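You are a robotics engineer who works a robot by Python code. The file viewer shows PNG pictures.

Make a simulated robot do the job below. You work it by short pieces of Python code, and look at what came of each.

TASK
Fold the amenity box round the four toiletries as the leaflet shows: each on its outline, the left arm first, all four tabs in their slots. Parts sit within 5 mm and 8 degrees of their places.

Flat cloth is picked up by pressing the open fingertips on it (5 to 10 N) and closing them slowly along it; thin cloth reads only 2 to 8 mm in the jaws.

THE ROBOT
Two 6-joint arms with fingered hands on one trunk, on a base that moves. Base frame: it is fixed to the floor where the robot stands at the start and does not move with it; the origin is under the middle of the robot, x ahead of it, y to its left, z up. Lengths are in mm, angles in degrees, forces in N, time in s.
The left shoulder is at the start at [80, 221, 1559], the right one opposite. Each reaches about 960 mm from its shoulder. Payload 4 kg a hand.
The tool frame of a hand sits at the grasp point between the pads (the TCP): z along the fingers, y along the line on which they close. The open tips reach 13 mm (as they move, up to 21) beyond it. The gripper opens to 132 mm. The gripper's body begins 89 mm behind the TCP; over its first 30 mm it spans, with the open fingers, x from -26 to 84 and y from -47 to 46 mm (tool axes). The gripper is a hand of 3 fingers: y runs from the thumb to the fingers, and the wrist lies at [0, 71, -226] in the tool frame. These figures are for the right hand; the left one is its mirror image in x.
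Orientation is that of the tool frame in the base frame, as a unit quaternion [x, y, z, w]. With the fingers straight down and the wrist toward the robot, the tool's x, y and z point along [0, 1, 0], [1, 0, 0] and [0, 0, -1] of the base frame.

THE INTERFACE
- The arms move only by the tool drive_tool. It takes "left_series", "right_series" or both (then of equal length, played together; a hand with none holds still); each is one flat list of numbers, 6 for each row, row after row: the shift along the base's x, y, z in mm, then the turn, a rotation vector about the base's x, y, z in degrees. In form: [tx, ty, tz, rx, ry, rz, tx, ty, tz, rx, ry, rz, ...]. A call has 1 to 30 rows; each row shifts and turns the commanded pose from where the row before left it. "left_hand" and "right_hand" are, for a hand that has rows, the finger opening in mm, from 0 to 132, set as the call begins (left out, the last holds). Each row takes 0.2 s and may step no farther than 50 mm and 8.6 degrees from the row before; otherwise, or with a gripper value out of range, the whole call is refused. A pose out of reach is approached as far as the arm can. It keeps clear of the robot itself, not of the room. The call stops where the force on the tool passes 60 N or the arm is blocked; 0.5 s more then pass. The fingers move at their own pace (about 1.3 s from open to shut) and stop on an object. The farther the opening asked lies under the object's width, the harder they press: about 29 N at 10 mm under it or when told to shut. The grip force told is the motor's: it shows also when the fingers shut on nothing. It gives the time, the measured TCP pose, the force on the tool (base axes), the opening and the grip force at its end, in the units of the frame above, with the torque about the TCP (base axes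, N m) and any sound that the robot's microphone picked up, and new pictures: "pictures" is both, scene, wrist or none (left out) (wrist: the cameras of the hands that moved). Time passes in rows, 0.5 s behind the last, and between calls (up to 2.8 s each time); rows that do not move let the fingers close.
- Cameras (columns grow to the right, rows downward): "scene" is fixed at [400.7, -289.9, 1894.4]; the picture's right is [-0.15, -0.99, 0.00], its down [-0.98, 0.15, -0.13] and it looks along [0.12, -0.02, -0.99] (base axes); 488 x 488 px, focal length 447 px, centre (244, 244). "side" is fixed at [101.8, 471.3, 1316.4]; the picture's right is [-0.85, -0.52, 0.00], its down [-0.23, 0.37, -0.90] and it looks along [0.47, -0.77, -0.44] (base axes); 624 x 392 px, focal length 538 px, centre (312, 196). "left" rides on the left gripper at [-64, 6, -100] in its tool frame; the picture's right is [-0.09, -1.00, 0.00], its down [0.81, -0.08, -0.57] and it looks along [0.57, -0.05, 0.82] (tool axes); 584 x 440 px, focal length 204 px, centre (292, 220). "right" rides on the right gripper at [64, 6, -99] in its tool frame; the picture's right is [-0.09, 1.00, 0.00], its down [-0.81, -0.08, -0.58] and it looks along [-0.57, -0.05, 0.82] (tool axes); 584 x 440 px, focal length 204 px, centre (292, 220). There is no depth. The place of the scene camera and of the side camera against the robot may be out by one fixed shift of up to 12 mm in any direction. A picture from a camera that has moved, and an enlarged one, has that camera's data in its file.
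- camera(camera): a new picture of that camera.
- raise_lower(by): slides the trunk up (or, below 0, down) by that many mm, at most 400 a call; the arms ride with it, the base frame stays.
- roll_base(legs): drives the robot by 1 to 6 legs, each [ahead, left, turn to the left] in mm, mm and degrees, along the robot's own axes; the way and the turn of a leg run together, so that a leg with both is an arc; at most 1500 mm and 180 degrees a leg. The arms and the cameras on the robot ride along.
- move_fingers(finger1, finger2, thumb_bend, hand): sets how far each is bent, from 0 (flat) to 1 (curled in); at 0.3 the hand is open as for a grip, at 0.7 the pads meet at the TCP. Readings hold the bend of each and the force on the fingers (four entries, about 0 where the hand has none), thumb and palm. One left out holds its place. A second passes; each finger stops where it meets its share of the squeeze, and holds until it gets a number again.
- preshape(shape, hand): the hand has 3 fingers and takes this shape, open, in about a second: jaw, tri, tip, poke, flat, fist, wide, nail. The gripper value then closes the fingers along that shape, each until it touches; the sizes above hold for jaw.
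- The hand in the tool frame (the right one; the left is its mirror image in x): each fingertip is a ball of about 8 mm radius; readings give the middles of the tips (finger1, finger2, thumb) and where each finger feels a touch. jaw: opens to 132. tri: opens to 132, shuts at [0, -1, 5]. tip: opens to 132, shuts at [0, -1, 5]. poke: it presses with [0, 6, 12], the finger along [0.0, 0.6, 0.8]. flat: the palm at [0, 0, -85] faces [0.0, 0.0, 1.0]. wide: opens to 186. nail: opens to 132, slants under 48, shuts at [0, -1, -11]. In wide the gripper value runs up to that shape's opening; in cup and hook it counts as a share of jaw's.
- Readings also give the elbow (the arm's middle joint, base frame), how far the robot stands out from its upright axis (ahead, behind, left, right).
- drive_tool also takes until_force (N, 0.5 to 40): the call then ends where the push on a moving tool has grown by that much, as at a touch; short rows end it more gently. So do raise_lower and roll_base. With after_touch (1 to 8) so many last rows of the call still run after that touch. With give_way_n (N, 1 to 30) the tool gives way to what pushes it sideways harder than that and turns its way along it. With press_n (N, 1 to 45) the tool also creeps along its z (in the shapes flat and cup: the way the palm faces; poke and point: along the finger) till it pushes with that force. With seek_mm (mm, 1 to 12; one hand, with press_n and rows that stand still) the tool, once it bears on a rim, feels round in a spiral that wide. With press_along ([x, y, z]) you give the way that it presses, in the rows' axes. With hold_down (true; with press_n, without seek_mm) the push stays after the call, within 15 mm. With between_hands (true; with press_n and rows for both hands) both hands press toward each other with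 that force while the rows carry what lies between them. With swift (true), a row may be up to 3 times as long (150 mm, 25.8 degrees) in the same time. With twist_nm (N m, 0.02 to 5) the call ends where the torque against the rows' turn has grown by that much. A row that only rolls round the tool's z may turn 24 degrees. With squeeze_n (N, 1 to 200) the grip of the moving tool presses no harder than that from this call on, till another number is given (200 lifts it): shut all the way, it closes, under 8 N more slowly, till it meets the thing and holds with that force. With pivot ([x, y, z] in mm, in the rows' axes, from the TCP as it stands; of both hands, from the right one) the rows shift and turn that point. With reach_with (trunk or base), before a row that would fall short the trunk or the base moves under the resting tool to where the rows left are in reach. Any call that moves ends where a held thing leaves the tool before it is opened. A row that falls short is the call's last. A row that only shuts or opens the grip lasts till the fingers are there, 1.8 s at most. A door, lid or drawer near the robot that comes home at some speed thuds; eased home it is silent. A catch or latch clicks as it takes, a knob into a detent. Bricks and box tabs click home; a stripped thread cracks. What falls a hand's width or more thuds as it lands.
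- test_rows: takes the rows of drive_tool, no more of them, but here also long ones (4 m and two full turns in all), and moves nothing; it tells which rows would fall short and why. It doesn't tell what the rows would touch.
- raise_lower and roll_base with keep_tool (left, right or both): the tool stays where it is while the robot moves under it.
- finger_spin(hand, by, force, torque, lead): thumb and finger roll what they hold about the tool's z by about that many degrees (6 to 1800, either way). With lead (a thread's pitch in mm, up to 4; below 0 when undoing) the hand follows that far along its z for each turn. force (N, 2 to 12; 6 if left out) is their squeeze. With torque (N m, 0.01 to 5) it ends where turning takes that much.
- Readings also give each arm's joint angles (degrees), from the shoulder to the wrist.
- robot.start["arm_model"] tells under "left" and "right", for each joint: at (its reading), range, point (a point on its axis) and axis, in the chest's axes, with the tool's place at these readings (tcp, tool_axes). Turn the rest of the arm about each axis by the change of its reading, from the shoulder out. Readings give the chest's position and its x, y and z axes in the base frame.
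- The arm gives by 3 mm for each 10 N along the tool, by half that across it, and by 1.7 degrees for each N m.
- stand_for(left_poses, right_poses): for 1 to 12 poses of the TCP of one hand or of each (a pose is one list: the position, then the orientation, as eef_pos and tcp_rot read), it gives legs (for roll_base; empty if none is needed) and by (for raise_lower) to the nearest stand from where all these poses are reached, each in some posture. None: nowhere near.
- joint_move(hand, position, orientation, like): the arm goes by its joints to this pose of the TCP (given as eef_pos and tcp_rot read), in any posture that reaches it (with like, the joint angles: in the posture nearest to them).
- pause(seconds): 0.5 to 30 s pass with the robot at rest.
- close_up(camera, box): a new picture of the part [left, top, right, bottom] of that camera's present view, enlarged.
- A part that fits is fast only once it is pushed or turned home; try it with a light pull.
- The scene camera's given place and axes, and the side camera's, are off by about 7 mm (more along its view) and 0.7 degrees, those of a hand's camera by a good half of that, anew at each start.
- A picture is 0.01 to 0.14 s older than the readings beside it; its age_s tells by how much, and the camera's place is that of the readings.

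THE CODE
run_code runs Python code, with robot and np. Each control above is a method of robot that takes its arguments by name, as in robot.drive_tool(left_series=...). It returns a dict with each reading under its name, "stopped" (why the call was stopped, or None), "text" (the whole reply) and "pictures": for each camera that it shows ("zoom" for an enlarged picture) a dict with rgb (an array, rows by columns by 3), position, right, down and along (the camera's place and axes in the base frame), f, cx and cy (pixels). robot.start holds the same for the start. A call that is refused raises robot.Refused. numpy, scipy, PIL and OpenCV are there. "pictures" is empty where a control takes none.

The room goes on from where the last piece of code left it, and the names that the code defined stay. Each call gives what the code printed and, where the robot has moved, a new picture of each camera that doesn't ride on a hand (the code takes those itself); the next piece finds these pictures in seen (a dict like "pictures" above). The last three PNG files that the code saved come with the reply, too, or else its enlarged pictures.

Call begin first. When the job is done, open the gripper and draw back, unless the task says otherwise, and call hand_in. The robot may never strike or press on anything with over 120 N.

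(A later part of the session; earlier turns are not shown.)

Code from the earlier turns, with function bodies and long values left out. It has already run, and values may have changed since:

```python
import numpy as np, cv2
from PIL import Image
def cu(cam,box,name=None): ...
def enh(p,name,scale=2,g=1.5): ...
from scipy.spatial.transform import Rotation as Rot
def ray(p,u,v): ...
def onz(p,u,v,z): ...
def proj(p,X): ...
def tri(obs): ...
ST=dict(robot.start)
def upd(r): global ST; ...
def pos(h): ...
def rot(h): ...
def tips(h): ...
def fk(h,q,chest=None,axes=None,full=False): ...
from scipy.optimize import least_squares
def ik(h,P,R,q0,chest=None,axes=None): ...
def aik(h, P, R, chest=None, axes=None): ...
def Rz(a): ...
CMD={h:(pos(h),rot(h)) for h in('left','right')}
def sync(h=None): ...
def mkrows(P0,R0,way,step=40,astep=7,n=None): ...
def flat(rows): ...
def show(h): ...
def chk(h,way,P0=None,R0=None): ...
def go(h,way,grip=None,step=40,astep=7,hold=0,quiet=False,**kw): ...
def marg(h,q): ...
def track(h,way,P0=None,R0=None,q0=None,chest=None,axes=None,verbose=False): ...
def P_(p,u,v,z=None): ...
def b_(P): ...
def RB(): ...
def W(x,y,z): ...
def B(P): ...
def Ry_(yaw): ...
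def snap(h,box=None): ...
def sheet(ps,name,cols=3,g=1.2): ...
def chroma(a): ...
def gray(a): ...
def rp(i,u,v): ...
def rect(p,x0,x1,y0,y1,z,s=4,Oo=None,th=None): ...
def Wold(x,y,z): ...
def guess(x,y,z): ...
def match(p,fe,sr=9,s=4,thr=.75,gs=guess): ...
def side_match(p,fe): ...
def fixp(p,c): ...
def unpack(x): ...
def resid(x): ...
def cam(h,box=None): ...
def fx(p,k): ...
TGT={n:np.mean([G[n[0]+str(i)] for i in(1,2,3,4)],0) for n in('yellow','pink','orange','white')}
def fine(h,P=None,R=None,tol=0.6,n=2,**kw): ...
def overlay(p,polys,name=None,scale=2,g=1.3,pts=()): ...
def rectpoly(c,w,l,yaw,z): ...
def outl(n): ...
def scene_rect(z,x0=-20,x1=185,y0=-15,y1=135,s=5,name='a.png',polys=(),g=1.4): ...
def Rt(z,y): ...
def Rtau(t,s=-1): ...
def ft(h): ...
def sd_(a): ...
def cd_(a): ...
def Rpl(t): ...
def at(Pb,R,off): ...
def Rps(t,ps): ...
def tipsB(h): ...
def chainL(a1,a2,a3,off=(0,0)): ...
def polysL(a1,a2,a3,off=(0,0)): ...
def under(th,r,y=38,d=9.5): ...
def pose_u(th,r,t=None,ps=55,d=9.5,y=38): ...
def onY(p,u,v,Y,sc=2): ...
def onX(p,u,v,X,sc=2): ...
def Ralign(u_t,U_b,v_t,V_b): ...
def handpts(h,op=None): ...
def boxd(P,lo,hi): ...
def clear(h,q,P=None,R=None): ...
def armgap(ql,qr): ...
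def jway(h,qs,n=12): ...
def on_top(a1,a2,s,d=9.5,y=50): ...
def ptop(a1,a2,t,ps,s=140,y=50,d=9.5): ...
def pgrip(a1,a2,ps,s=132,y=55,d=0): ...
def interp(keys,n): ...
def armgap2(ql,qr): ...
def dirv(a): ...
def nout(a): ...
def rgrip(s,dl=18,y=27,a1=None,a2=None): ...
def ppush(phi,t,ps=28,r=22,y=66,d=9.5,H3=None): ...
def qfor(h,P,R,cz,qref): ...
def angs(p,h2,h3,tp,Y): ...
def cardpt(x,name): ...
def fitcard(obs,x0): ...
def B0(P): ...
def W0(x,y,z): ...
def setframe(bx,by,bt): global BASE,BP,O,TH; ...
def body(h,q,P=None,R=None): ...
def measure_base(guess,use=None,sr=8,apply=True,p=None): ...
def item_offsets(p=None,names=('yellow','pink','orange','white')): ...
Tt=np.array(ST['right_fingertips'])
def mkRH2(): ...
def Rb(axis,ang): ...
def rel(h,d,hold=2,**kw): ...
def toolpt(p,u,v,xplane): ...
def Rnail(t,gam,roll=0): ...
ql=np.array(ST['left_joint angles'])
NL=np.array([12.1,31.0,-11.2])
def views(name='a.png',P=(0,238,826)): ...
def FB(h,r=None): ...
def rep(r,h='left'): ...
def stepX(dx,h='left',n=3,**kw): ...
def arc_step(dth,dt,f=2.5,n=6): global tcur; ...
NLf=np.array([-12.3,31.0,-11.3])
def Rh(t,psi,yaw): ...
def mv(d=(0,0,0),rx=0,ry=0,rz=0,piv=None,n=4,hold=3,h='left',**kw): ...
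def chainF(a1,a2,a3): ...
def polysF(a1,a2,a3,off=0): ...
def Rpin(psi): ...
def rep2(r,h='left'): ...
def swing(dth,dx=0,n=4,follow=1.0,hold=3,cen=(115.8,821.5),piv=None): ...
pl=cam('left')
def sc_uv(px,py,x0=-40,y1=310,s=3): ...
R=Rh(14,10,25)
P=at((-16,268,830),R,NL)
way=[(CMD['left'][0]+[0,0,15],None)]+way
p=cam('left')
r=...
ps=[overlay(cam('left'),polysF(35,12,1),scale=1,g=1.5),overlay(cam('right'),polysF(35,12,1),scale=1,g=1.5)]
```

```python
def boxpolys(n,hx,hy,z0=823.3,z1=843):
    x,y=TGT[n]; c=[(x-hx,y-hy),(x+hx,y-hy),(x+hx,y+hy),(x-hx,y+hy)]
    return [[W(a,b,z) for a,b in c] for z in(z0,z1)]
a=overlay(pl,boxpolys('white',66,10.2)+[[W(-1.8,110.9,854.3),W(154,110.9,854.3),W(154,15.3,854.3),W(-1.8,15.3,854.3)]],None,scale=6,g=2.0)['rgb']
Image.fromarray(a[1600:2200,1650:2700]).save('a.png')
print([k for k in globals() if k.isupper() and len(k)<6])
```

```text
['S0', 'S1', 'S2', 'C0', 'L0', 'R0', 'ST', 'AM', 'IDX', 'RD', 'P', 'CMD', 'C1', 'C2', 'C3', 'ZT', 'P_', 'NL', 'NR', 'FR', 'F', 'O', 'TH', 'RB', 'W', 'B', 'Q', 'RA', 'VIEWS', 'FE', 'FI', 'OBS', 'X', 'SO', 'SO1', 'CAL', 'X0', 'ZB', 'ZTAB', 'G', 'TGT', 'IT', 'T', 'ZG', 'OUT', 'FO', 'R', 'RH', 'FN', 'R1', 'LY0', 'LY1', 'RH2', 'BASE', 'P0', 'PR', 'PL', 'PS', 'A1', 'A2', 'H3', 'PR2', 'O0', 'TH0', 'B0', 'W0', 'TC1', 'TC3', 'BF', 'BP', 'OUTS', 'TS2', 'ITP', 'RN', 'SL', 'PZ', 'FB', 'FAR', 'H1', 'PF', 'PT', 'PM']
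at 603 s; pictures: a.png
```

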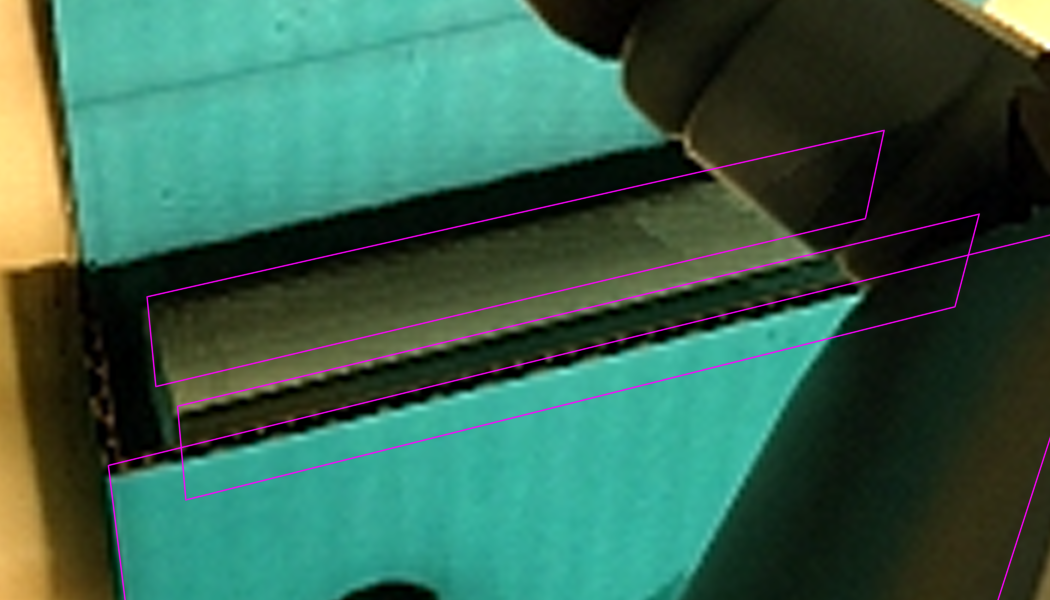

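```python
def cF(a1,a2,s,off=9.8):
    c=chainF(a1,a2,0); ph=a1+a2
    return c[1]+s*np.array([cd_(ph),sd_(ph)])+off*np.array([sd_(ph),-cd_(ph)])
R0_=CMD['left'][1]; c0=B(CMD['left'][0]+R0_.apply(NL)); print(c0,cF(35,12,120))
way=[]; qr=np.array(ST['right_joint angles']); q=np.array(ST['left_joint angles'])
for a1,a2,dps in((44,13,-3),(53,14,-6),(62,15,-9),(71,16,-12),(80,17,-15)):
    c=cF(a1,a2,119); R=Rb([1,0,0],dps)*R0_; P=at((8,*c),R,NL); way.append((P,R))
    q,m=qfor('left',P,R,ST['chest position'][2],q); print(a1,c.round(),q.round(),round(m),armgap2(q,qr),[B(P+R.apply(v)).round() for v in(NLf,[0,-31.4,-11.4])],chainF(a1,a2,1)[-1].round())
print(chk('left',way))
```

```text
[  7.06 230.34 924.64] [232.58 922.12]
44 [213. 940.] [ -3.  12.   0.  98.  50. -53.  92.] 49 (55, 8, 10) [array([ -2., 230., 955.]), array([ 59., 233., 972.])] [215. 961.]
53 [192. 954.] [ -3.  11.   0. 104.  47. -58.  99.] 43 (55, 8, 10) [array([ -2., 209., 969.]), array([ 59., 213., 986.])] [190. 976.]
62 [168. 965.] [ -3.  10.   0. 109.  44. -62. 105.] 38 (56, 8, 10) [array([ -2., 186., 978.]), array([ 59., 191., 995.])] [162. 986.]
71 [143. 972.] [ -3.   8.   0. 113.  42. -66. 109.] 34 (57, 8, 10) [array([ -2., 161., 984.]), array([  59.,  168., 1001.])] [133. 992.]
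80 [117. 974.] [ -4.   7.   0. 117.  41. -70. 114.] 30 (50, 7, 10) [array([ -2., 136., 986.]), array([  59.,  143., 1002.])] [104. 992.]
every row is in reach
at 603 s; pictures: scene, side
```

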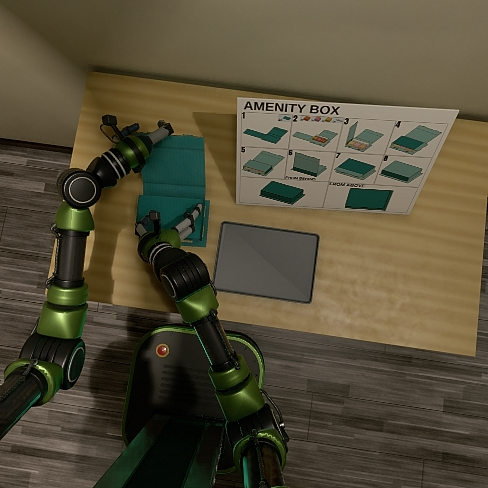

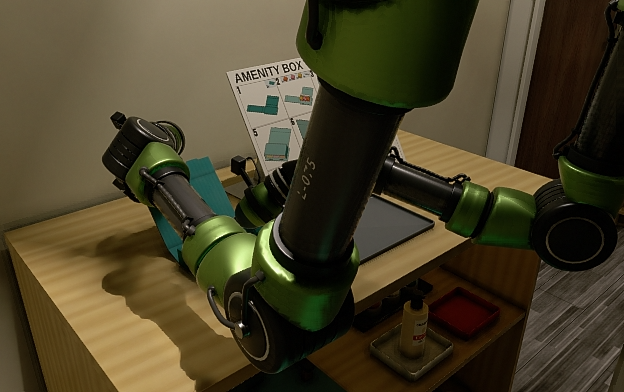

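```python
for w in way:
    r=go('left',[w],step=5,astep=2,hold=3,quiet=True); rep(r)
    if ST['left_finger forces'][1]<0.3 or max(ST['left_finger forces'])>5: break
print(ST['right_force'],ST['right_finger forces'])
ps=[overlay(cam('left'),polysF(80,17,1),scale=1,g=1.5),overlay(cam('right'),polysF(80,17,1),scale=1,g=1.5)]
sheet(ps,'a.png',cols=2,g=1)
```

```text
[[-2.3, 230.7, 953.1], [7.8, 214.6, 938.3]] F [-1.12  0.91 -1.76] ff [0.1, 1.7, 0.1, 0.0, 0.0, 0.0] touch [None, [14.8, 38.9, -20.9], None] None None
[[-1.7, 209.6, 966.1], [8.5, 192.7, 952.2]] F [-1.    1.08 -1.51] ff [0.0, 1.8, 0.1, 0.0, 0.1, 0.0] touch [None, [16.1, 39.9, -21.1], None] None None
[[-2.8, 185.9, 976.9], [7.3, 168.3, 963.8]] F [-0.82  0.92 -1.23] ff [0.0, 1.5, 0.0, 0.0, 0.0, 0.1] touch [None, [17.5, 41.0, -20.3], None] None None
[[-2.2, 159.8, 982.2], [7.9, 141.6, 970.1]] F [-0.68  1.22 -0.64] ff [0.0, 1.4, 0.0, 0.1, 0.0, 0.0] touch [None, [18.4, 40.8, -18.1], None] None None
[[-3.2, 137.1, 983.8], [8.3, 118.4, 974.1]] F [-0.38  1.24 -0.81] ff [0.0, 1.1, 0.1, 0.0, 0.1, 0.0] touch [None, [18.7, 41.2, -18.4], None] None None
[-0.9, -0.1, 14.8] [0.0, 7.4, 0.1, 0.0, 7.2, 0.1]
at 612 s; pictures: scene, side, a.png
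```

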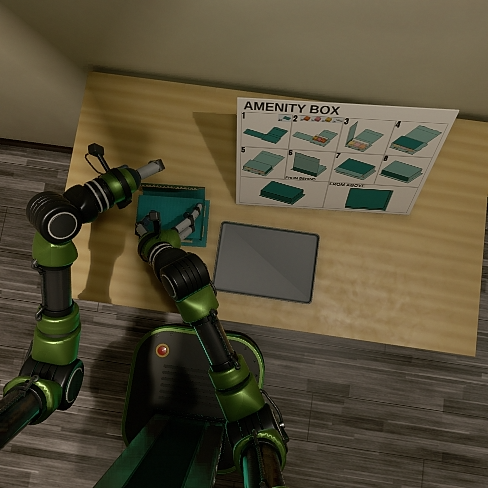

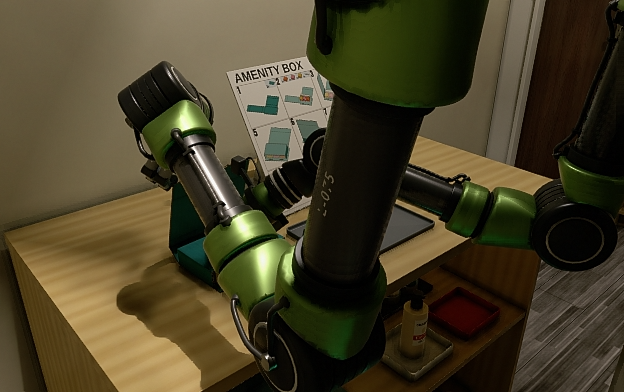

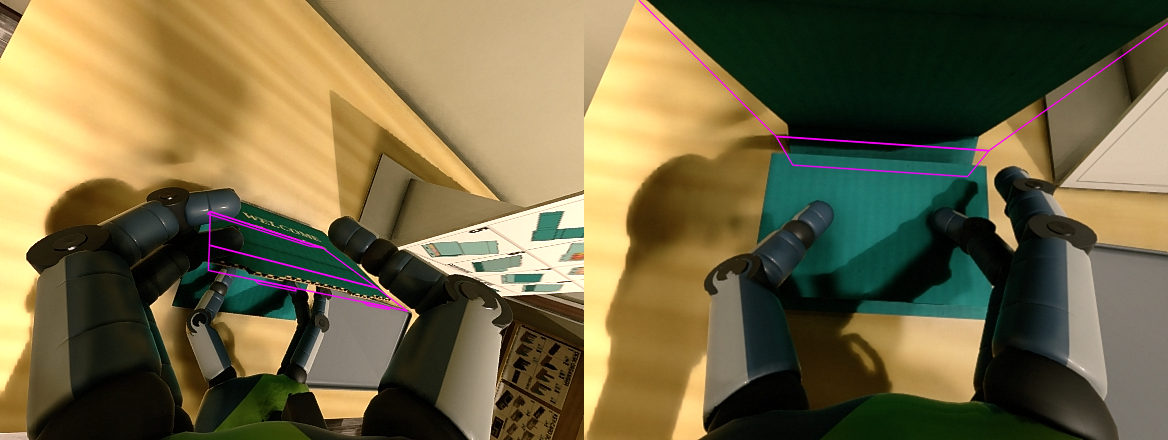

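```python
pr=cam('right'); pl=cam('left')
overlay(pr,polysF(50,52,1),'a.png',g=2.0)
s=cam('side'); c=proj(s,W(40,120,900)); 
ps_=cam('side',[int(c[0]-100),int(c[1]-70),int(c[0]+100),int(c[1]+70)])
overlay(ps_,polysF(50,52,1),'b.png',g=1.8)
overlay(pl,polysF(50,52,1),'c.png',g=1.8)
```

```text
at 612 s; pictures: a.png, b.png, c.png
```

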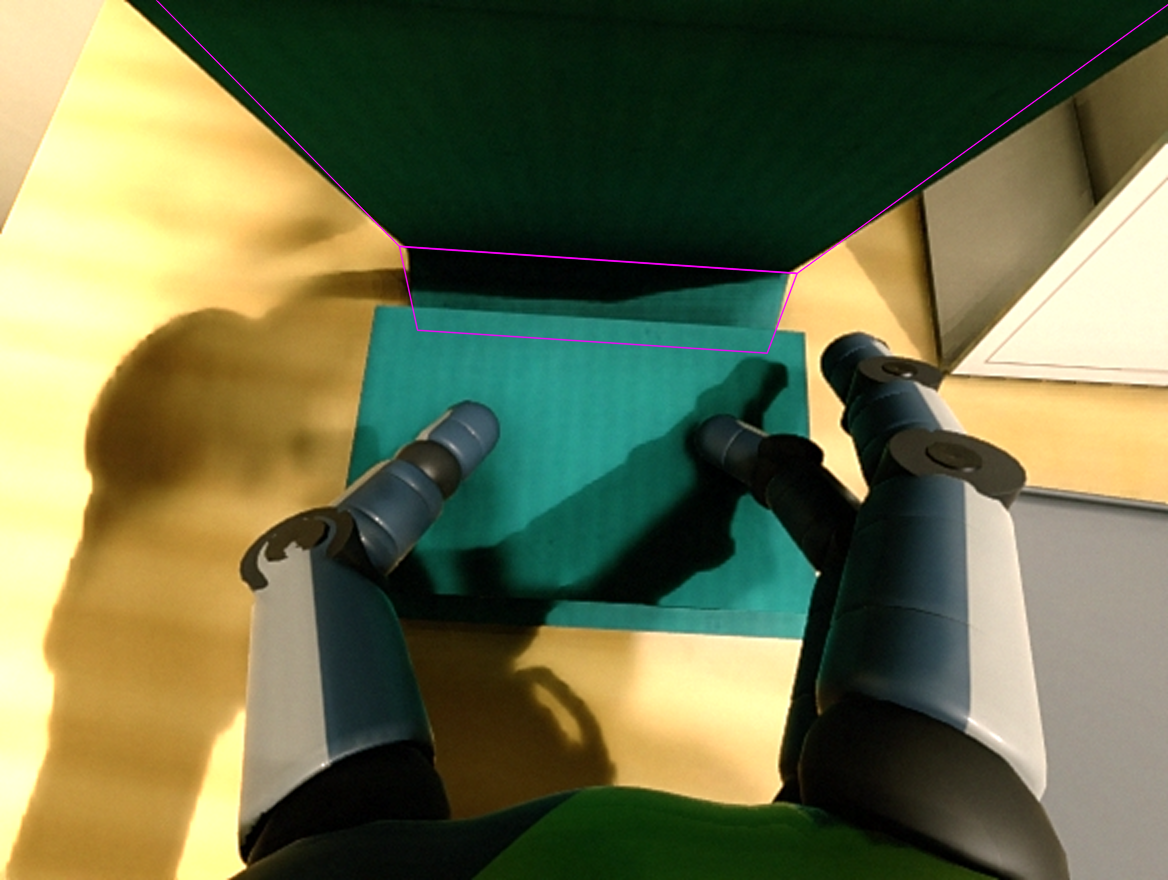

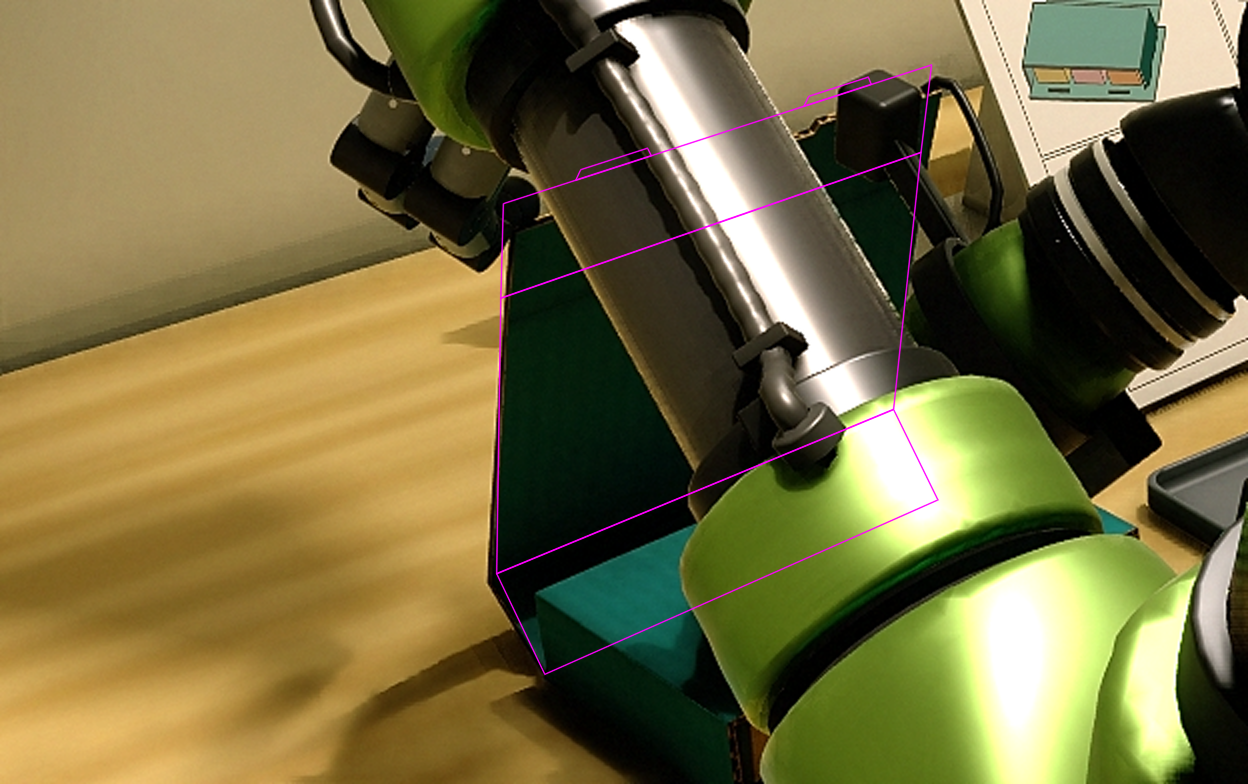

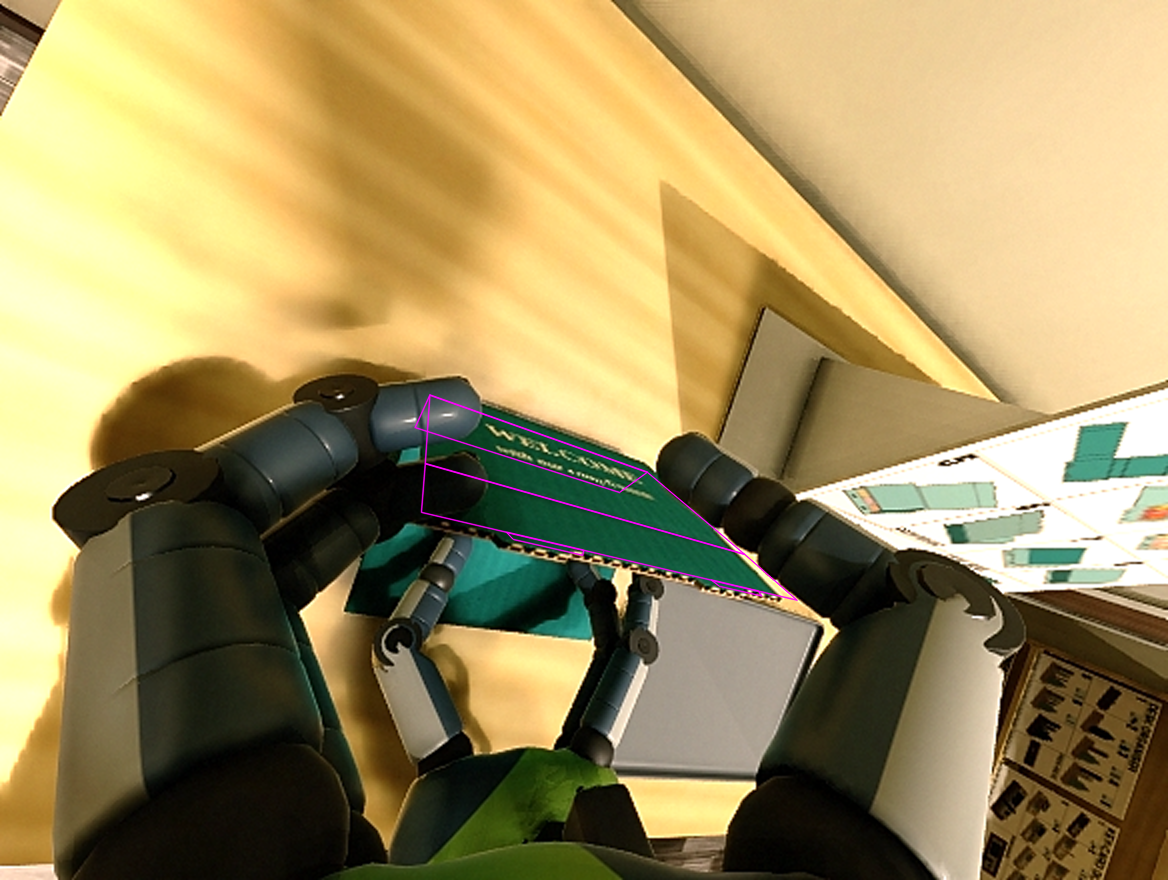

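```python
c0=B(CMD['left'][0]+CMD['left'][1].apply(NL)); print(c0,cF(43,60,131))
R1_=CMD['left'][1]
for (a1,a2,dps) in((38,53,0),(32,46,2),(27,39,4),(22,32,6),(18,26,8)):
    c=cF(a1,a2,130); R=Rb([1,0,0],dps)*R1_
    r=go('left',[(at((8,*c),R,NL),R)],step=7,astep=2,hold=3,quiet=True); rep(r)
    if ST['left_finger forces'][1]<0.15 and r.get('left_touch') is None: break
r=rel('left',[-45,0,0],hold=2)
pr=cam('right'); pl=cam('left')
overlay(pr,polysF(22,33,1),'a.png',g=1.6)
overlay(pl,polysF(22,33,1),'b.png',g=1.6)
```

```text
[  8.   116.91 974.29] [120.67 974.57]
[[-2.4, 170.2, 982.2], [7.8, 152.5, 971.2]] F [ 0.01  0.43 -0.29] ff [0.0, 0.6, 0.1, 0.0, 0.0, 0.1] touch [None, [18.7, 40.8, -18.1], None] None None
[[-2.4, 201.7, 975.7], [7.8, 184.4, 964.1]] F [-0.05  0.5   0.08] ff [0.0, 0.0, 0.0, 0.0, 0.0, 0.1] touch None None None
at 616 s; pictures: scene, side, a.png, b.png
```

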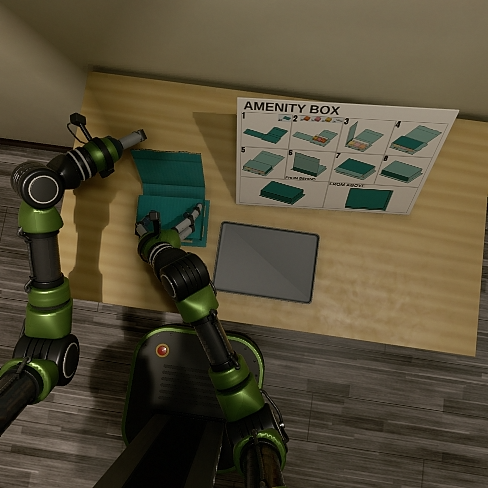

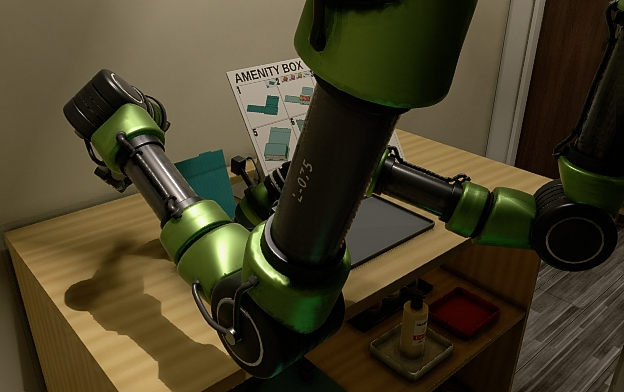

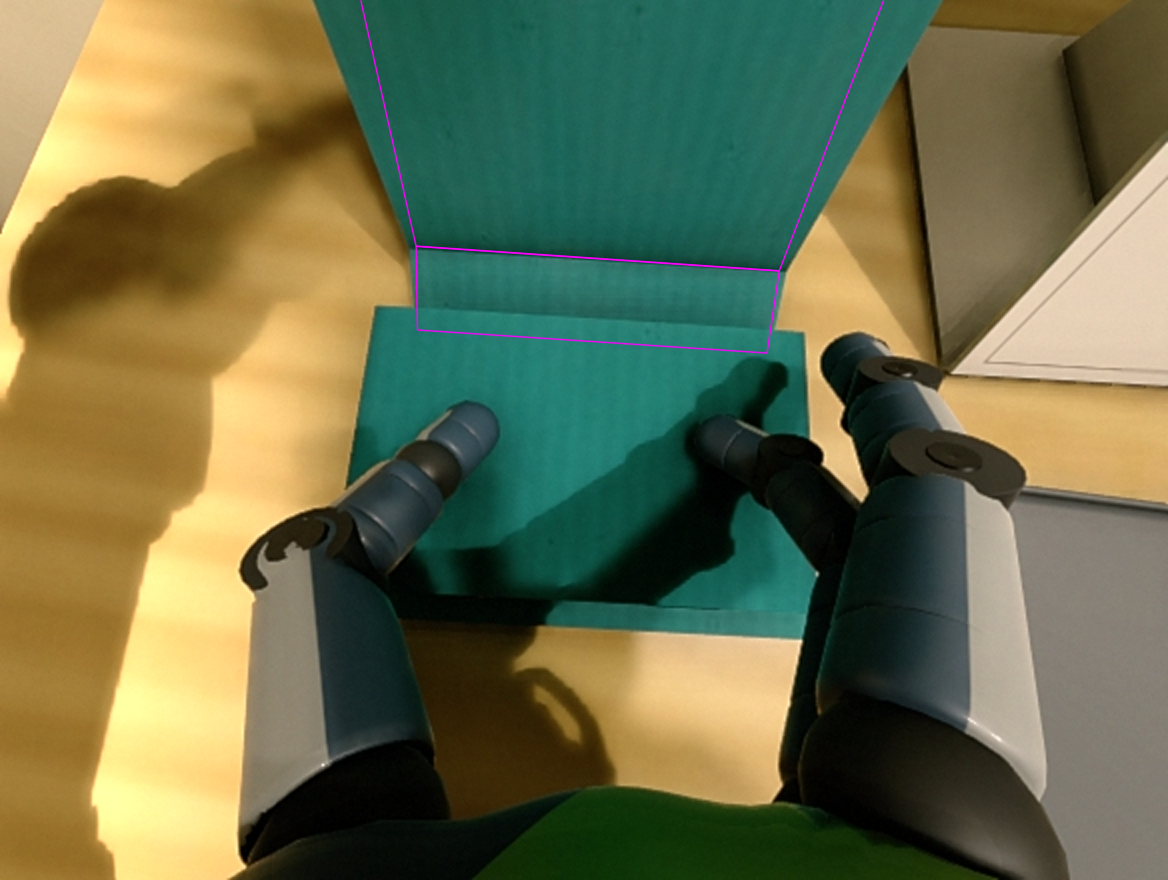

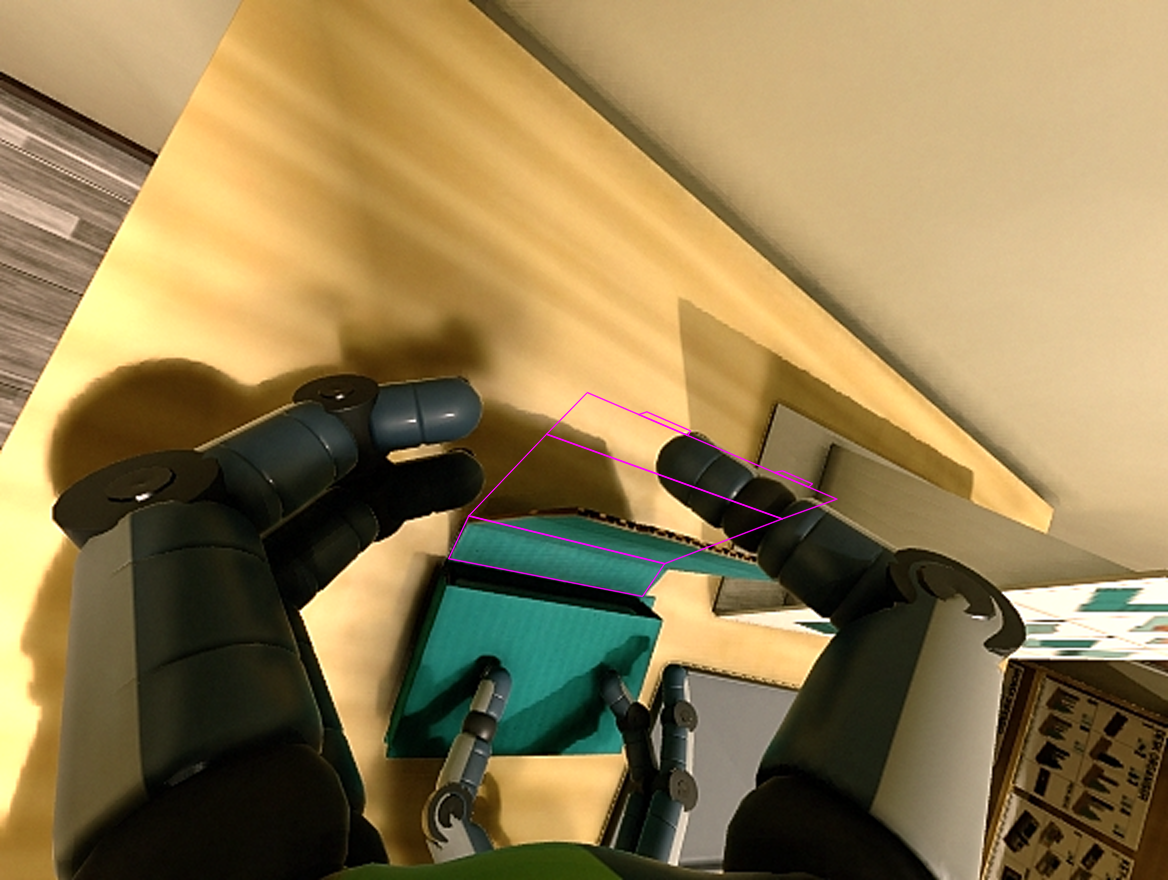

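```python
def fpt(a,name):
    c=chainF(*a[:3]); i={'2':1,'3':2,'e':3}[name[0]]; return W({'L':0.6,'R':153.2}[name[1]],*c[i])
def fitF(obs,x0,lines=()):
    def res(x):
        r=[proj(p,fpt(x,n))-np.array(uv)/2 for p,n,uv in obs]
        for p,n1,n2,uv in lines:
            A=fpt(x,n1);Bq=A+(fpt(x,n2)-A)*0.3
            a=proj(p,A);b=proj(p,Bq);d=(b-a)/np.linalg.norm(b-a);e=np.array(uv)/2-a; r.append([d[0]*e[1]-d[1]*e[0]])
        return np.r_[np.concatenate(r),(x-x0)*0.01]
    x0=np.array(x0,float); s=least_squares(res,x0); return s.x.round(1),s.fun[:-3].round(1)
print(fitF([(pl,'2L',(469,517)),(pl,'2R',(667,566)),(pl,'eL',(575,509)),(pr,'2L',(411,248)),(pr,'2R',(786,272))],[28,50,0],[(pr,'2L','3L',(314,0)),(pr,'2R','3R',(941,0))]))
x=measure_base(BP,apply=False,use=['NR','FR','sN2b'])
```

```text
(array([26.9, 48.4, -9.3]), array([ 0.4,  1.1, -0.1,  0.3,  0.6,  0.1,  1.9, -1.6, -1.1, -1.1, -2. ,
       -1.7]))
base [-8.43 -1.21  3.99] n 3 res 0.13 {'NR': ([0.0, 0.2], 1.0), 'FR': ([-0.4, -0.0], 1.0), 'sN2b': ([0.2, -0.0], 0.99)}
at 616 s; pictures: 783_zoom.png
```

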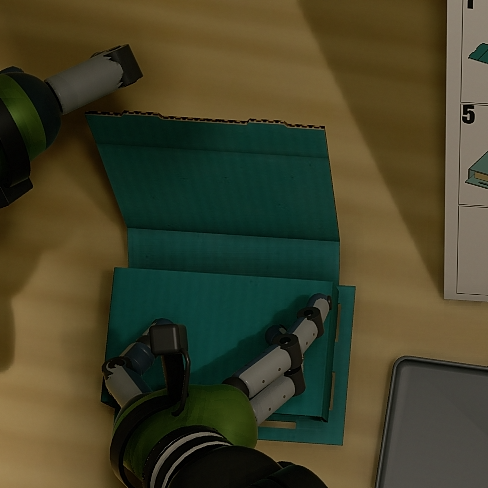

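```python
setframe(-8.43,-1.21,3.99)
def capsule(a,b,r,n=4): return [(np.array(a,float)+(np.array(b,float)-a)*s,r) for s in np.linspace(0,1,n)]
def handjaw(h='left'):
    s=1 if h=='right' else -1; pts=[]
    for x in(12.2,-12.2):
        pts+=capsule([x,74.1,5],[x,69,-20],8.8,3)+capsule([x,69,-20],[x,55,-54],10.5)+capsule([x,55,-54],[x,30,-95],12.5)
    pts+=capsule([0,-75.4,4.3],[0,-62,-45],11)+capsule([0,-62,-45],[0,-30,-95],13.5)
    pts+=[(np.array([0,20.,-112]),29),(np.array([0,-20.,-112]),29),(np.array([0,0,-150.]),46),(np.array([0,30,-178.]),48),(np.array([s*68,6,-105.]),22),(np.array([0,71,-226.]),62)]
    return pts
def carddist(Pb,a):
    c=chainF(*a); d=1e9
    for p,q in zip(c[:-1],c[1:]):
        v=Pb[1:]-p; t=np.clip(v@(q-p)/((q-p)@(q-p)),0,1); e=np.linalg.norm(v-t*(q-p))
        d=min(d,np.hypot(e,max(0,0.6-Pb[0],Pb[0]-153.2))-1.5)
    return d
def hclear(pts,P,R,a,skip=0):
    ds=[(carddist(B(P+R.apply(c)),a)-r,i) for i,(c,r) in enumerate(pts) if i>=skip]
    tz=min(B(P+R.apply(c))[2]-r-820 for c,r in pts)
    d,i=min(ds); return round(d,1),i,round(tz,1)
HJ=handjaw(); FN=np.array([12.2,74.1,5.2]); q=np.array(ST['left_joint angles'])
c=cF(27,47,9); print(c)
for t in(25,40,55):
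  for psi in(-16,-24):
    for yaw in(0,-10):
        R=Rh(t,psi,yaw); P=at((68,c[0]+2,c[1]),R,FN); qq,m=qfor('left',P,R,ST['chest position'][2],q)
        print(t,psi,yaw,hclear(HJ,P,R,(27,47,0),skip=2),None if qq is None else (qq.round().tolist(),round(m),clear('left',qq)['leaf']))
```

```text
[157.91 842.94]
25 -16 0 (np.float64(-6.6), 30, np.float64(7.6)) ([-4.0, 43.0, 0.0, 43.0, 66.0, -87.0, 104.0], 28, 60)
25 -16 -10 (np.float64(-7.4), 31, np.float64(7.6)) ([-5.0, 49.0, 0.0, 31.0, 65.0, -93.0, 96.0], 22, 50)
25 -24 0 (np.float64(3.2), 3, np.float64(4.4)) None
25 -24 -10 (np.float64(4.1), 3, np.float64(4.4)) None
40 -16 0 (np.float64(-6.6), 30, np.float64(7.6)) ([0.0, 41.0, 0.0, 42.0, 80.0, -88.0, 99.0], 27, 88)
40 -16 -10 (np.float64(-3.8), 26, np.float64(7.6)) ([-1.0, 52.0, 0.0, 20.0, 78.0, -95.0, 87.0], 18, 79)
40 -24 0 (np.float64(2.9), 3, np.float64(4.4)) None
40 -24 -10 (np.float64(4.8), 3, np.float64(4.4)) None
55 -16 0 (np.float64(-11.3), 32, np.float64(7.5)) ([4.0, 41.0, 0.0, 34.0, 95.0, -90.0, 91.0], 25, 112)
55 -16 -10 (np.float64(-2.2), 32, np.float64(7.5)) None
55 -24 0 (np.float64(2.3), 3, np.float64(4.3)) None
55 -24 -10 (np.float64(5.2), 3, np.float64(4.3)) None
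at 616 s; pictures: none, as the robot has not moved
```

```python
for cz in(1350,1300,1270):
  for t,psi,yaw in((30,-20,-3),(35,-20,-5),(40,-20,-8),(30,-22,0)):
    R=Rh(t,psi,yaw); out=[]
    for dy,dz in((6,2),(32,90),(45,135)):
        P=at((68,c[0]+dy,c[1]+dz),R,FN); qq,m=qfor('left',P,R,cz,q)
        out.append((hclear(HJ,P,R,(27,47,0),skip=0)[:2],None if qq is None else (int(qq[3]),int(qq[5]))))
    print(cz,t,psi,yaw,[(float(a[0]),a[1],b) for a,b in out])
```

```text
1350 30 -20 -3 [(4.7, 0, (25, -88)), (5.5, 0, (35, -93)), (10.3, 0, (36, -94))]
1350 35 -20 -5 [(4.7, 0, None), (5.5, 0, (32, -94)), (10.3, 0, (34, -95))]
1350 40 -20 -8 [(4.7, 0, None), (5.5, 0, (24, -95)), (10.3, 0, (27, -96))]
1350 30 -22 0 [(4.7, 0, (22, -86)), (5.5, 0, (34, -91)), (10.3, 0, (35, -92))]
1300 30 -20 -3 [(4.7, 0, (42, -92)), (5.5, 0, (45, -96)), (10.3, 0, (43, -97))]
1300 35 -20 -5 [(4.7, 0, (40, -93)), (5.5, 0, (43, -96)), (10.3, 0, (42, -97))]
1300 40 -20 -8 [(4.7, 0, (34, -95)), (5.5, 0, (39, -97)), (10.3, 0, (38, -98))]
1300 30 -22 0 [(4.7, 0, (41, -90)), (5.5, 0, (44, -94)), (10.3, 0, (43, -95))]
1270 30 -20 -3 [(4.7, 0, (48, -94)), (5.5, 0, (49, -97)), (10.3, 0, (46, -98))]
1270 35 -20 -5 [(4.7, 0, (46, -95)), (5.5, 0, (47, -97)), (10.3, 0, (45, -98))]
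1270 40 -20 -8 [(4.7, 0, (42, -96)), (5.5, 0, (44, -98)), (10.3, 0, (42, -98))]
1270 30 -22 0 [(4.7, 0, (48, -92)), (5.5, 0, (48, -95)), (10.3, 0, (46, -96))]
at 616 s; pictures: none, as the robot has not moved
```

```python
def liftoff(h,dz=10):
    sync(h); z0=pos(h)[2]
    for k in range(3):
        r=go(h,[(pos(h)+[0,0,min(4,dz)],None),(np.r_[pos(h)[:2],z0+dz],None)],hold=1,quiet=True)
        if pos(h)[2]>z0+dz-3: break
    print('lifted',round(pos(h)[2]-z0,1))
def hold(h,n,depth=14):
    r=go(h,[(CMD[h][0]+[0,0,-depth],None)],step=1.0,until_force=2.0,quiet=True)
    r=upd(robot.drive_tool(**{h+'_series':[0]*6*8},press_n=n,press_along=[0,0,-1],hold_down=True)); sync(h)
    print(tipsB(h).round(1).tolist(),ST[h+'_finger forces'],ST[h+'_force'],r.get('heard'))
rel('left',[-25,10,15],hold=0)
liftoff('right',14)
r=upd(robot.raise_lower(by=-45,keep_tool='both')); print(r['stopped'],ST['chest position'],ST['right_joint angles']); sync('left'); sync('right')
RH2=Rb([0,1,0],1.2)*mkRH2()
go('right',[(at((112,55,871),RH2,Tt[1]),RH2)],hold=3,quiet=True); print(tipsB('right'))
hold('right',14)
upd(robot.preshape(shape='jaw',hand='left')); sync('left'); print(tipsB('left'))
```

```text
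['stopped in row 3 (right hand): the held thing left the tool; the commanded pose is now the measured one']
STOPPED stopped in row 3 (right hand): the held thing left the tool; the commanded pose is now the measured one
lifted 12.5
None [99.8, -29.1, 1306.5] [-32.2, 1.9, 0.0, 114.6, 22.7, -68.0, 93.2]
[[144.62  76.   889.77]
 [111.98  56.38 869.15]
 [ 35.13  56.28 872.36]]
["stopped in row 10 (right hand): the force on the tool changed by as much as was asked; the commanded pose now lies on the row's line, as far along as the tool got"]
STOPPED stopped in row 10 (right hand): the force on the tool changed by as much as was asked; the commanded pose now lies on the row's line, as far along as the tool got
[[143.0, 76.1, 882.1], [112.2, 56.0, 862.7], [33.6, 56.1, 864.5]] [0.1, 7.6, 0.1, 0.0, 5.8, 0.0] [0.0, 0.6, 12.4] None
[[-104.81  210.92  963.55]
 [ -95.11  192.86  952.27]
 [  29.85  237.48 1011.05]]
at 626 s; pictures: scene, side
```

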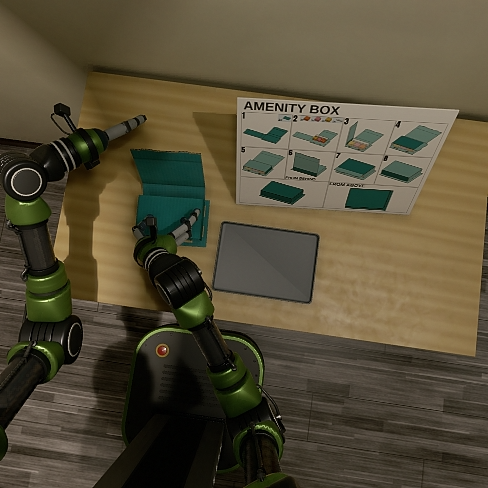

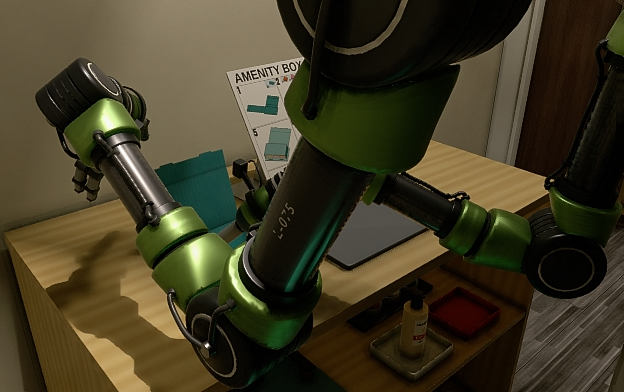

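```python
def wayclear(h,way,pts,a,skip=0):
    rows,_,_=mkrows(*CMD[h],way,step=10,astep=3); P,R=CMD[h]; worst=(1e9,); tz=1e9
    for k,r in enumerate(rows):
        P=P+np.array(r[:3]); R=Rot.from_rotvec(r[3:],degrees=True)*R
        d,i,z=hclear(pts,P,R,a,skip); tz=min(tz,z)
        if d<worst[0]: worst=(float(d),i,k,len(rows))
    return worst,float(tz)
Rw=Rh(30,-20,-3); c=cF(27,47,9)
way=[(at((-75,205,960),Rh(22,5,10),FN),Rh(22,5,10)),(at((-50,208,955),Rw,FN),Rw),(at((68,c[0]+40,c[1]+90),Rw,FN),Rw),(at((68,c[0]+14,c[1]+20),Rw,FN),Rw)]
print(wayclear('left',way,HJ,(27,47,0)),chk('left',way),track('left',way))
```

```text
((7.5, 0, 40, 41), 26.0) every row is in reach ((10.0, 5, 11), array([ -2.66,  48.93,   0.  ,  40.57,  71.09, -93.18, 109.68]))
at 626 s; pictures: scene, side
```

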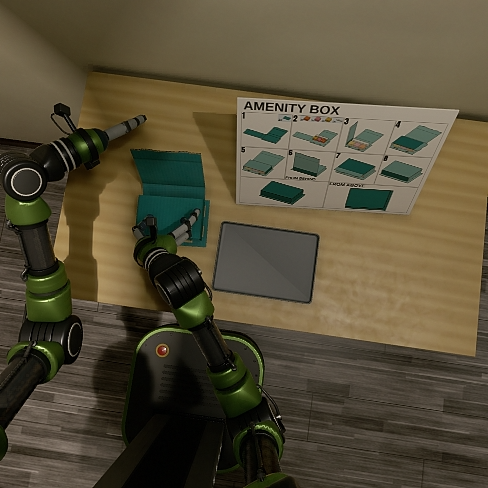

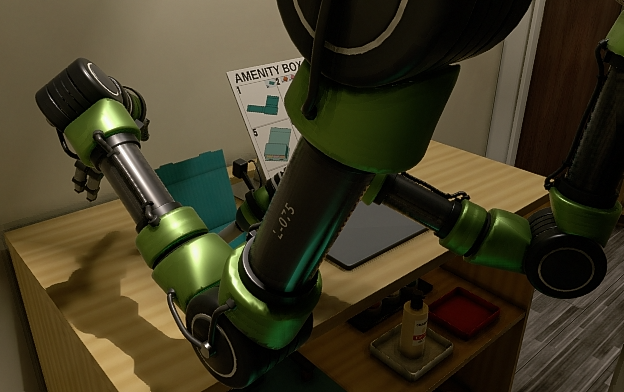

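```python
r=go('left',way,step=20,astep=4,hold=3); print(tipsB('left'))
pl=cam('left'); overlay(pl,polysF(27,47,0),'a.png',g=1.7,pts=tips('left'))
```

```text
left pos [ 744.9 -204.6  898.5] F [-0.5, 0.6, -0.6] gap 131.1 gf 0.1 q [-2.3, 47.0, 0.0, 44.5, 71.7, -93.8, 111.5]
[[ 68.67 191.97 855.21]
 [ 67.38 169.56 863.99]
 [197.17 201.21 930.11]]
at 632 s; pictures: scene, side, a.png
```

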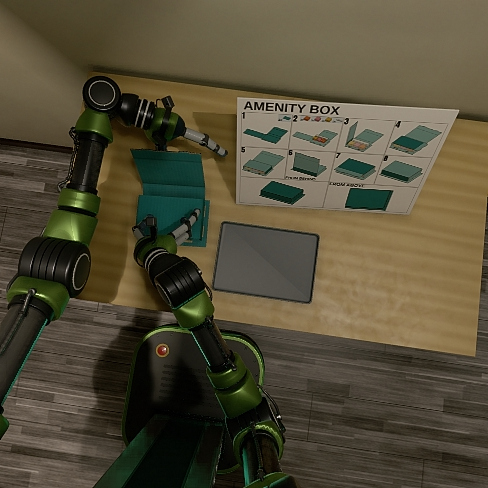

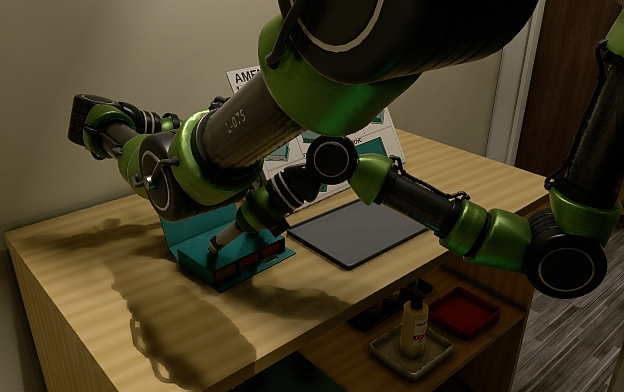

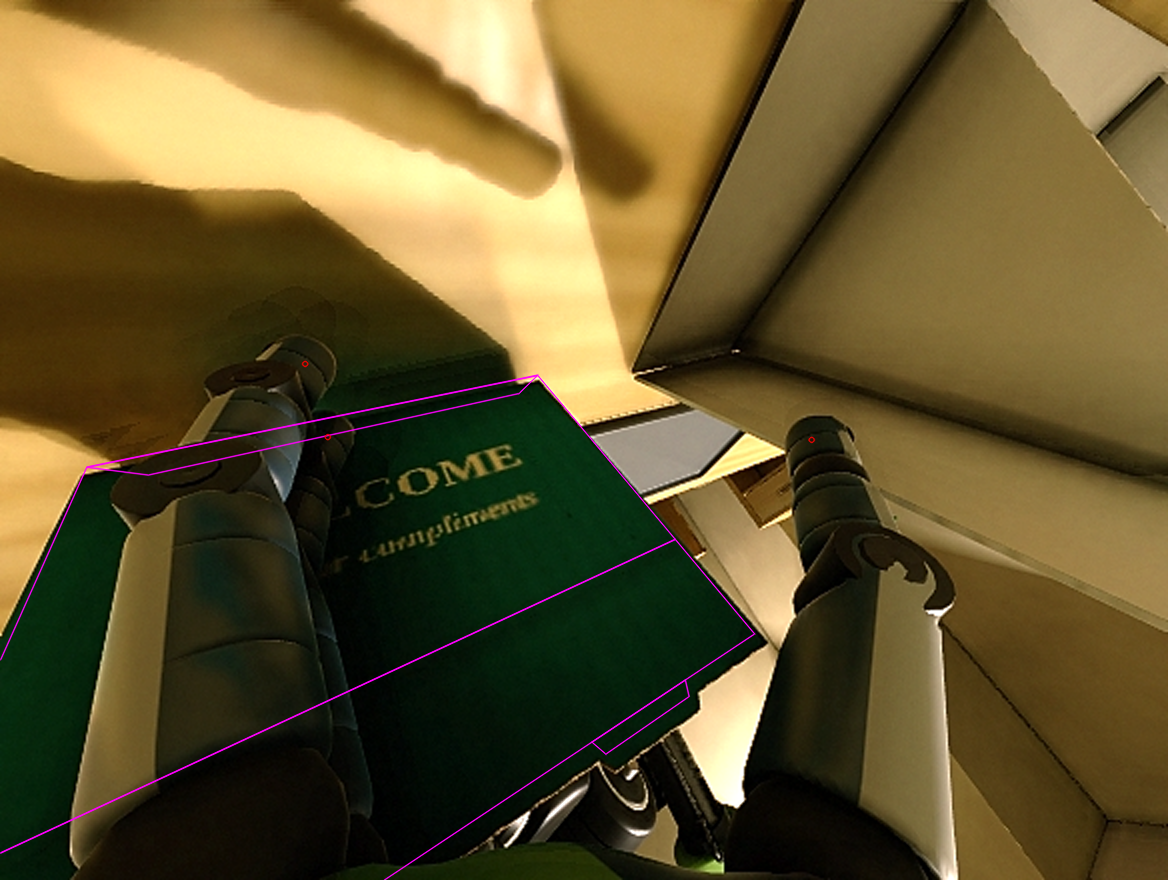

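```python
upd(robot.move_fingers(thumb_bend=0.52,hand='left')); print(ft('left'))
go('left',[(at((68,c[0]+3,c[1]+0.5),Rw,FN),Rw)],step=5,hold=3,quiet=True); print(tipsB('left'))
for a1,a2,dps in((31,49,0),(38,52,2),(45,54,4),(52,55,6),(60,55,8)):
    cc=cF(a1,a2,9); R=Rb([1,0,0],dps)*Rw
    r=go('left',[(at((68,*cc),R,FN),R)],step=1.5,astep=1,hold=3,quiet=True); print(a1,cc.round(1),end=' '); rep(r); print('    right',FB('right'),ST['right_finger forces'])
    if max(ST['left_finger forces'])>13: break
pr=cam('right'); pl=cam('left')
overlay(pr,polysF(60,55,0),'a.png',g=1.8); overlay(pl,polysF(60,55,0),'b.png',g=1.8)
```

```text
[[-11.7, 73.8, 5.3], [12.4, 73.7, 4.8], [-0.4, -39.2, 4.2]]
[[ 68.78 183.8  834.01]
 [ 67.49 161.39 842.79]
 [166.13 188.37 892.32]]
31 [156.1 846.2] [[69.9, 178.3, 837.2], [68.5, 155.9, 846.0]] F [-0.1   0.72  0.22] ff [0.1, 0.7, 0.0, 0.0, 0.0, 0.1] touch [None, [19.4, 74.6, 4.9], None] None None
    right [-0.37 -1.14 14.84] [0.0, 8.5, 0.1, 0.0, 6.1, 0.0]
38 [152.3 851.5] [[70.1, 176.8, 842.2], [68.7, 154.0, 850.0]] F [-0.09  3.6  -2.25] ff [0.0, 4.2, 0.1, 0.1, 0.1, 0.0] touch [None, [17.1, 74.2, 6.0], None] None None
    right [-0.36 -1.5  14.82] [0.0, 8.6, 0.1, 0.0, 6.4, 0.0]
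45 [148. 856.] [[69.4, 172.5, 848.6], [67.9, 149.5, 855.6]] F [ 0.41  4.61 -2.95] ff [0.1, 4.7, 0.1, 0.0, 0.0, 0.0] touch [None, [16.7, 76.3, 8.3], None] None None
    right [-0.46 -1.47 15.42] [0.0, 8.7, 0.0, 0.0, 6.3, 0.1]
52 [143.4 859.8] [[69.6, 169.3, 854.4], [68.1, 146.0, 860.5]] F [ 0.19  5.23 -2.3 ] ff [0.0, 5.1, 0.0, 0.0, 0.0, 0.1] touch [None, [17.2, 79.2, 9.8], None] None None
    right [-0.73 -1.99 14.97] [0.0, 8.8, 0.0, 0.0, 6.4, 0.0]
60 [137.8 863.3] [[69.9, 163.1, 858.0], [68.3, 139.7, 863.3]] F [ 0.38  6.23 -1.18] ff [0.0, 5.7, 0.1, 0.1, 0.0, 0.0] touch [None, [15.5, 80.8, 11.5], None] None None
    right [-0.26 -1.74 14.43] [0.0, 7.7, 0.0, 0.0, 5.6, 0.0]
at 644 s; pictures: scene, side, a.png, b.png
```

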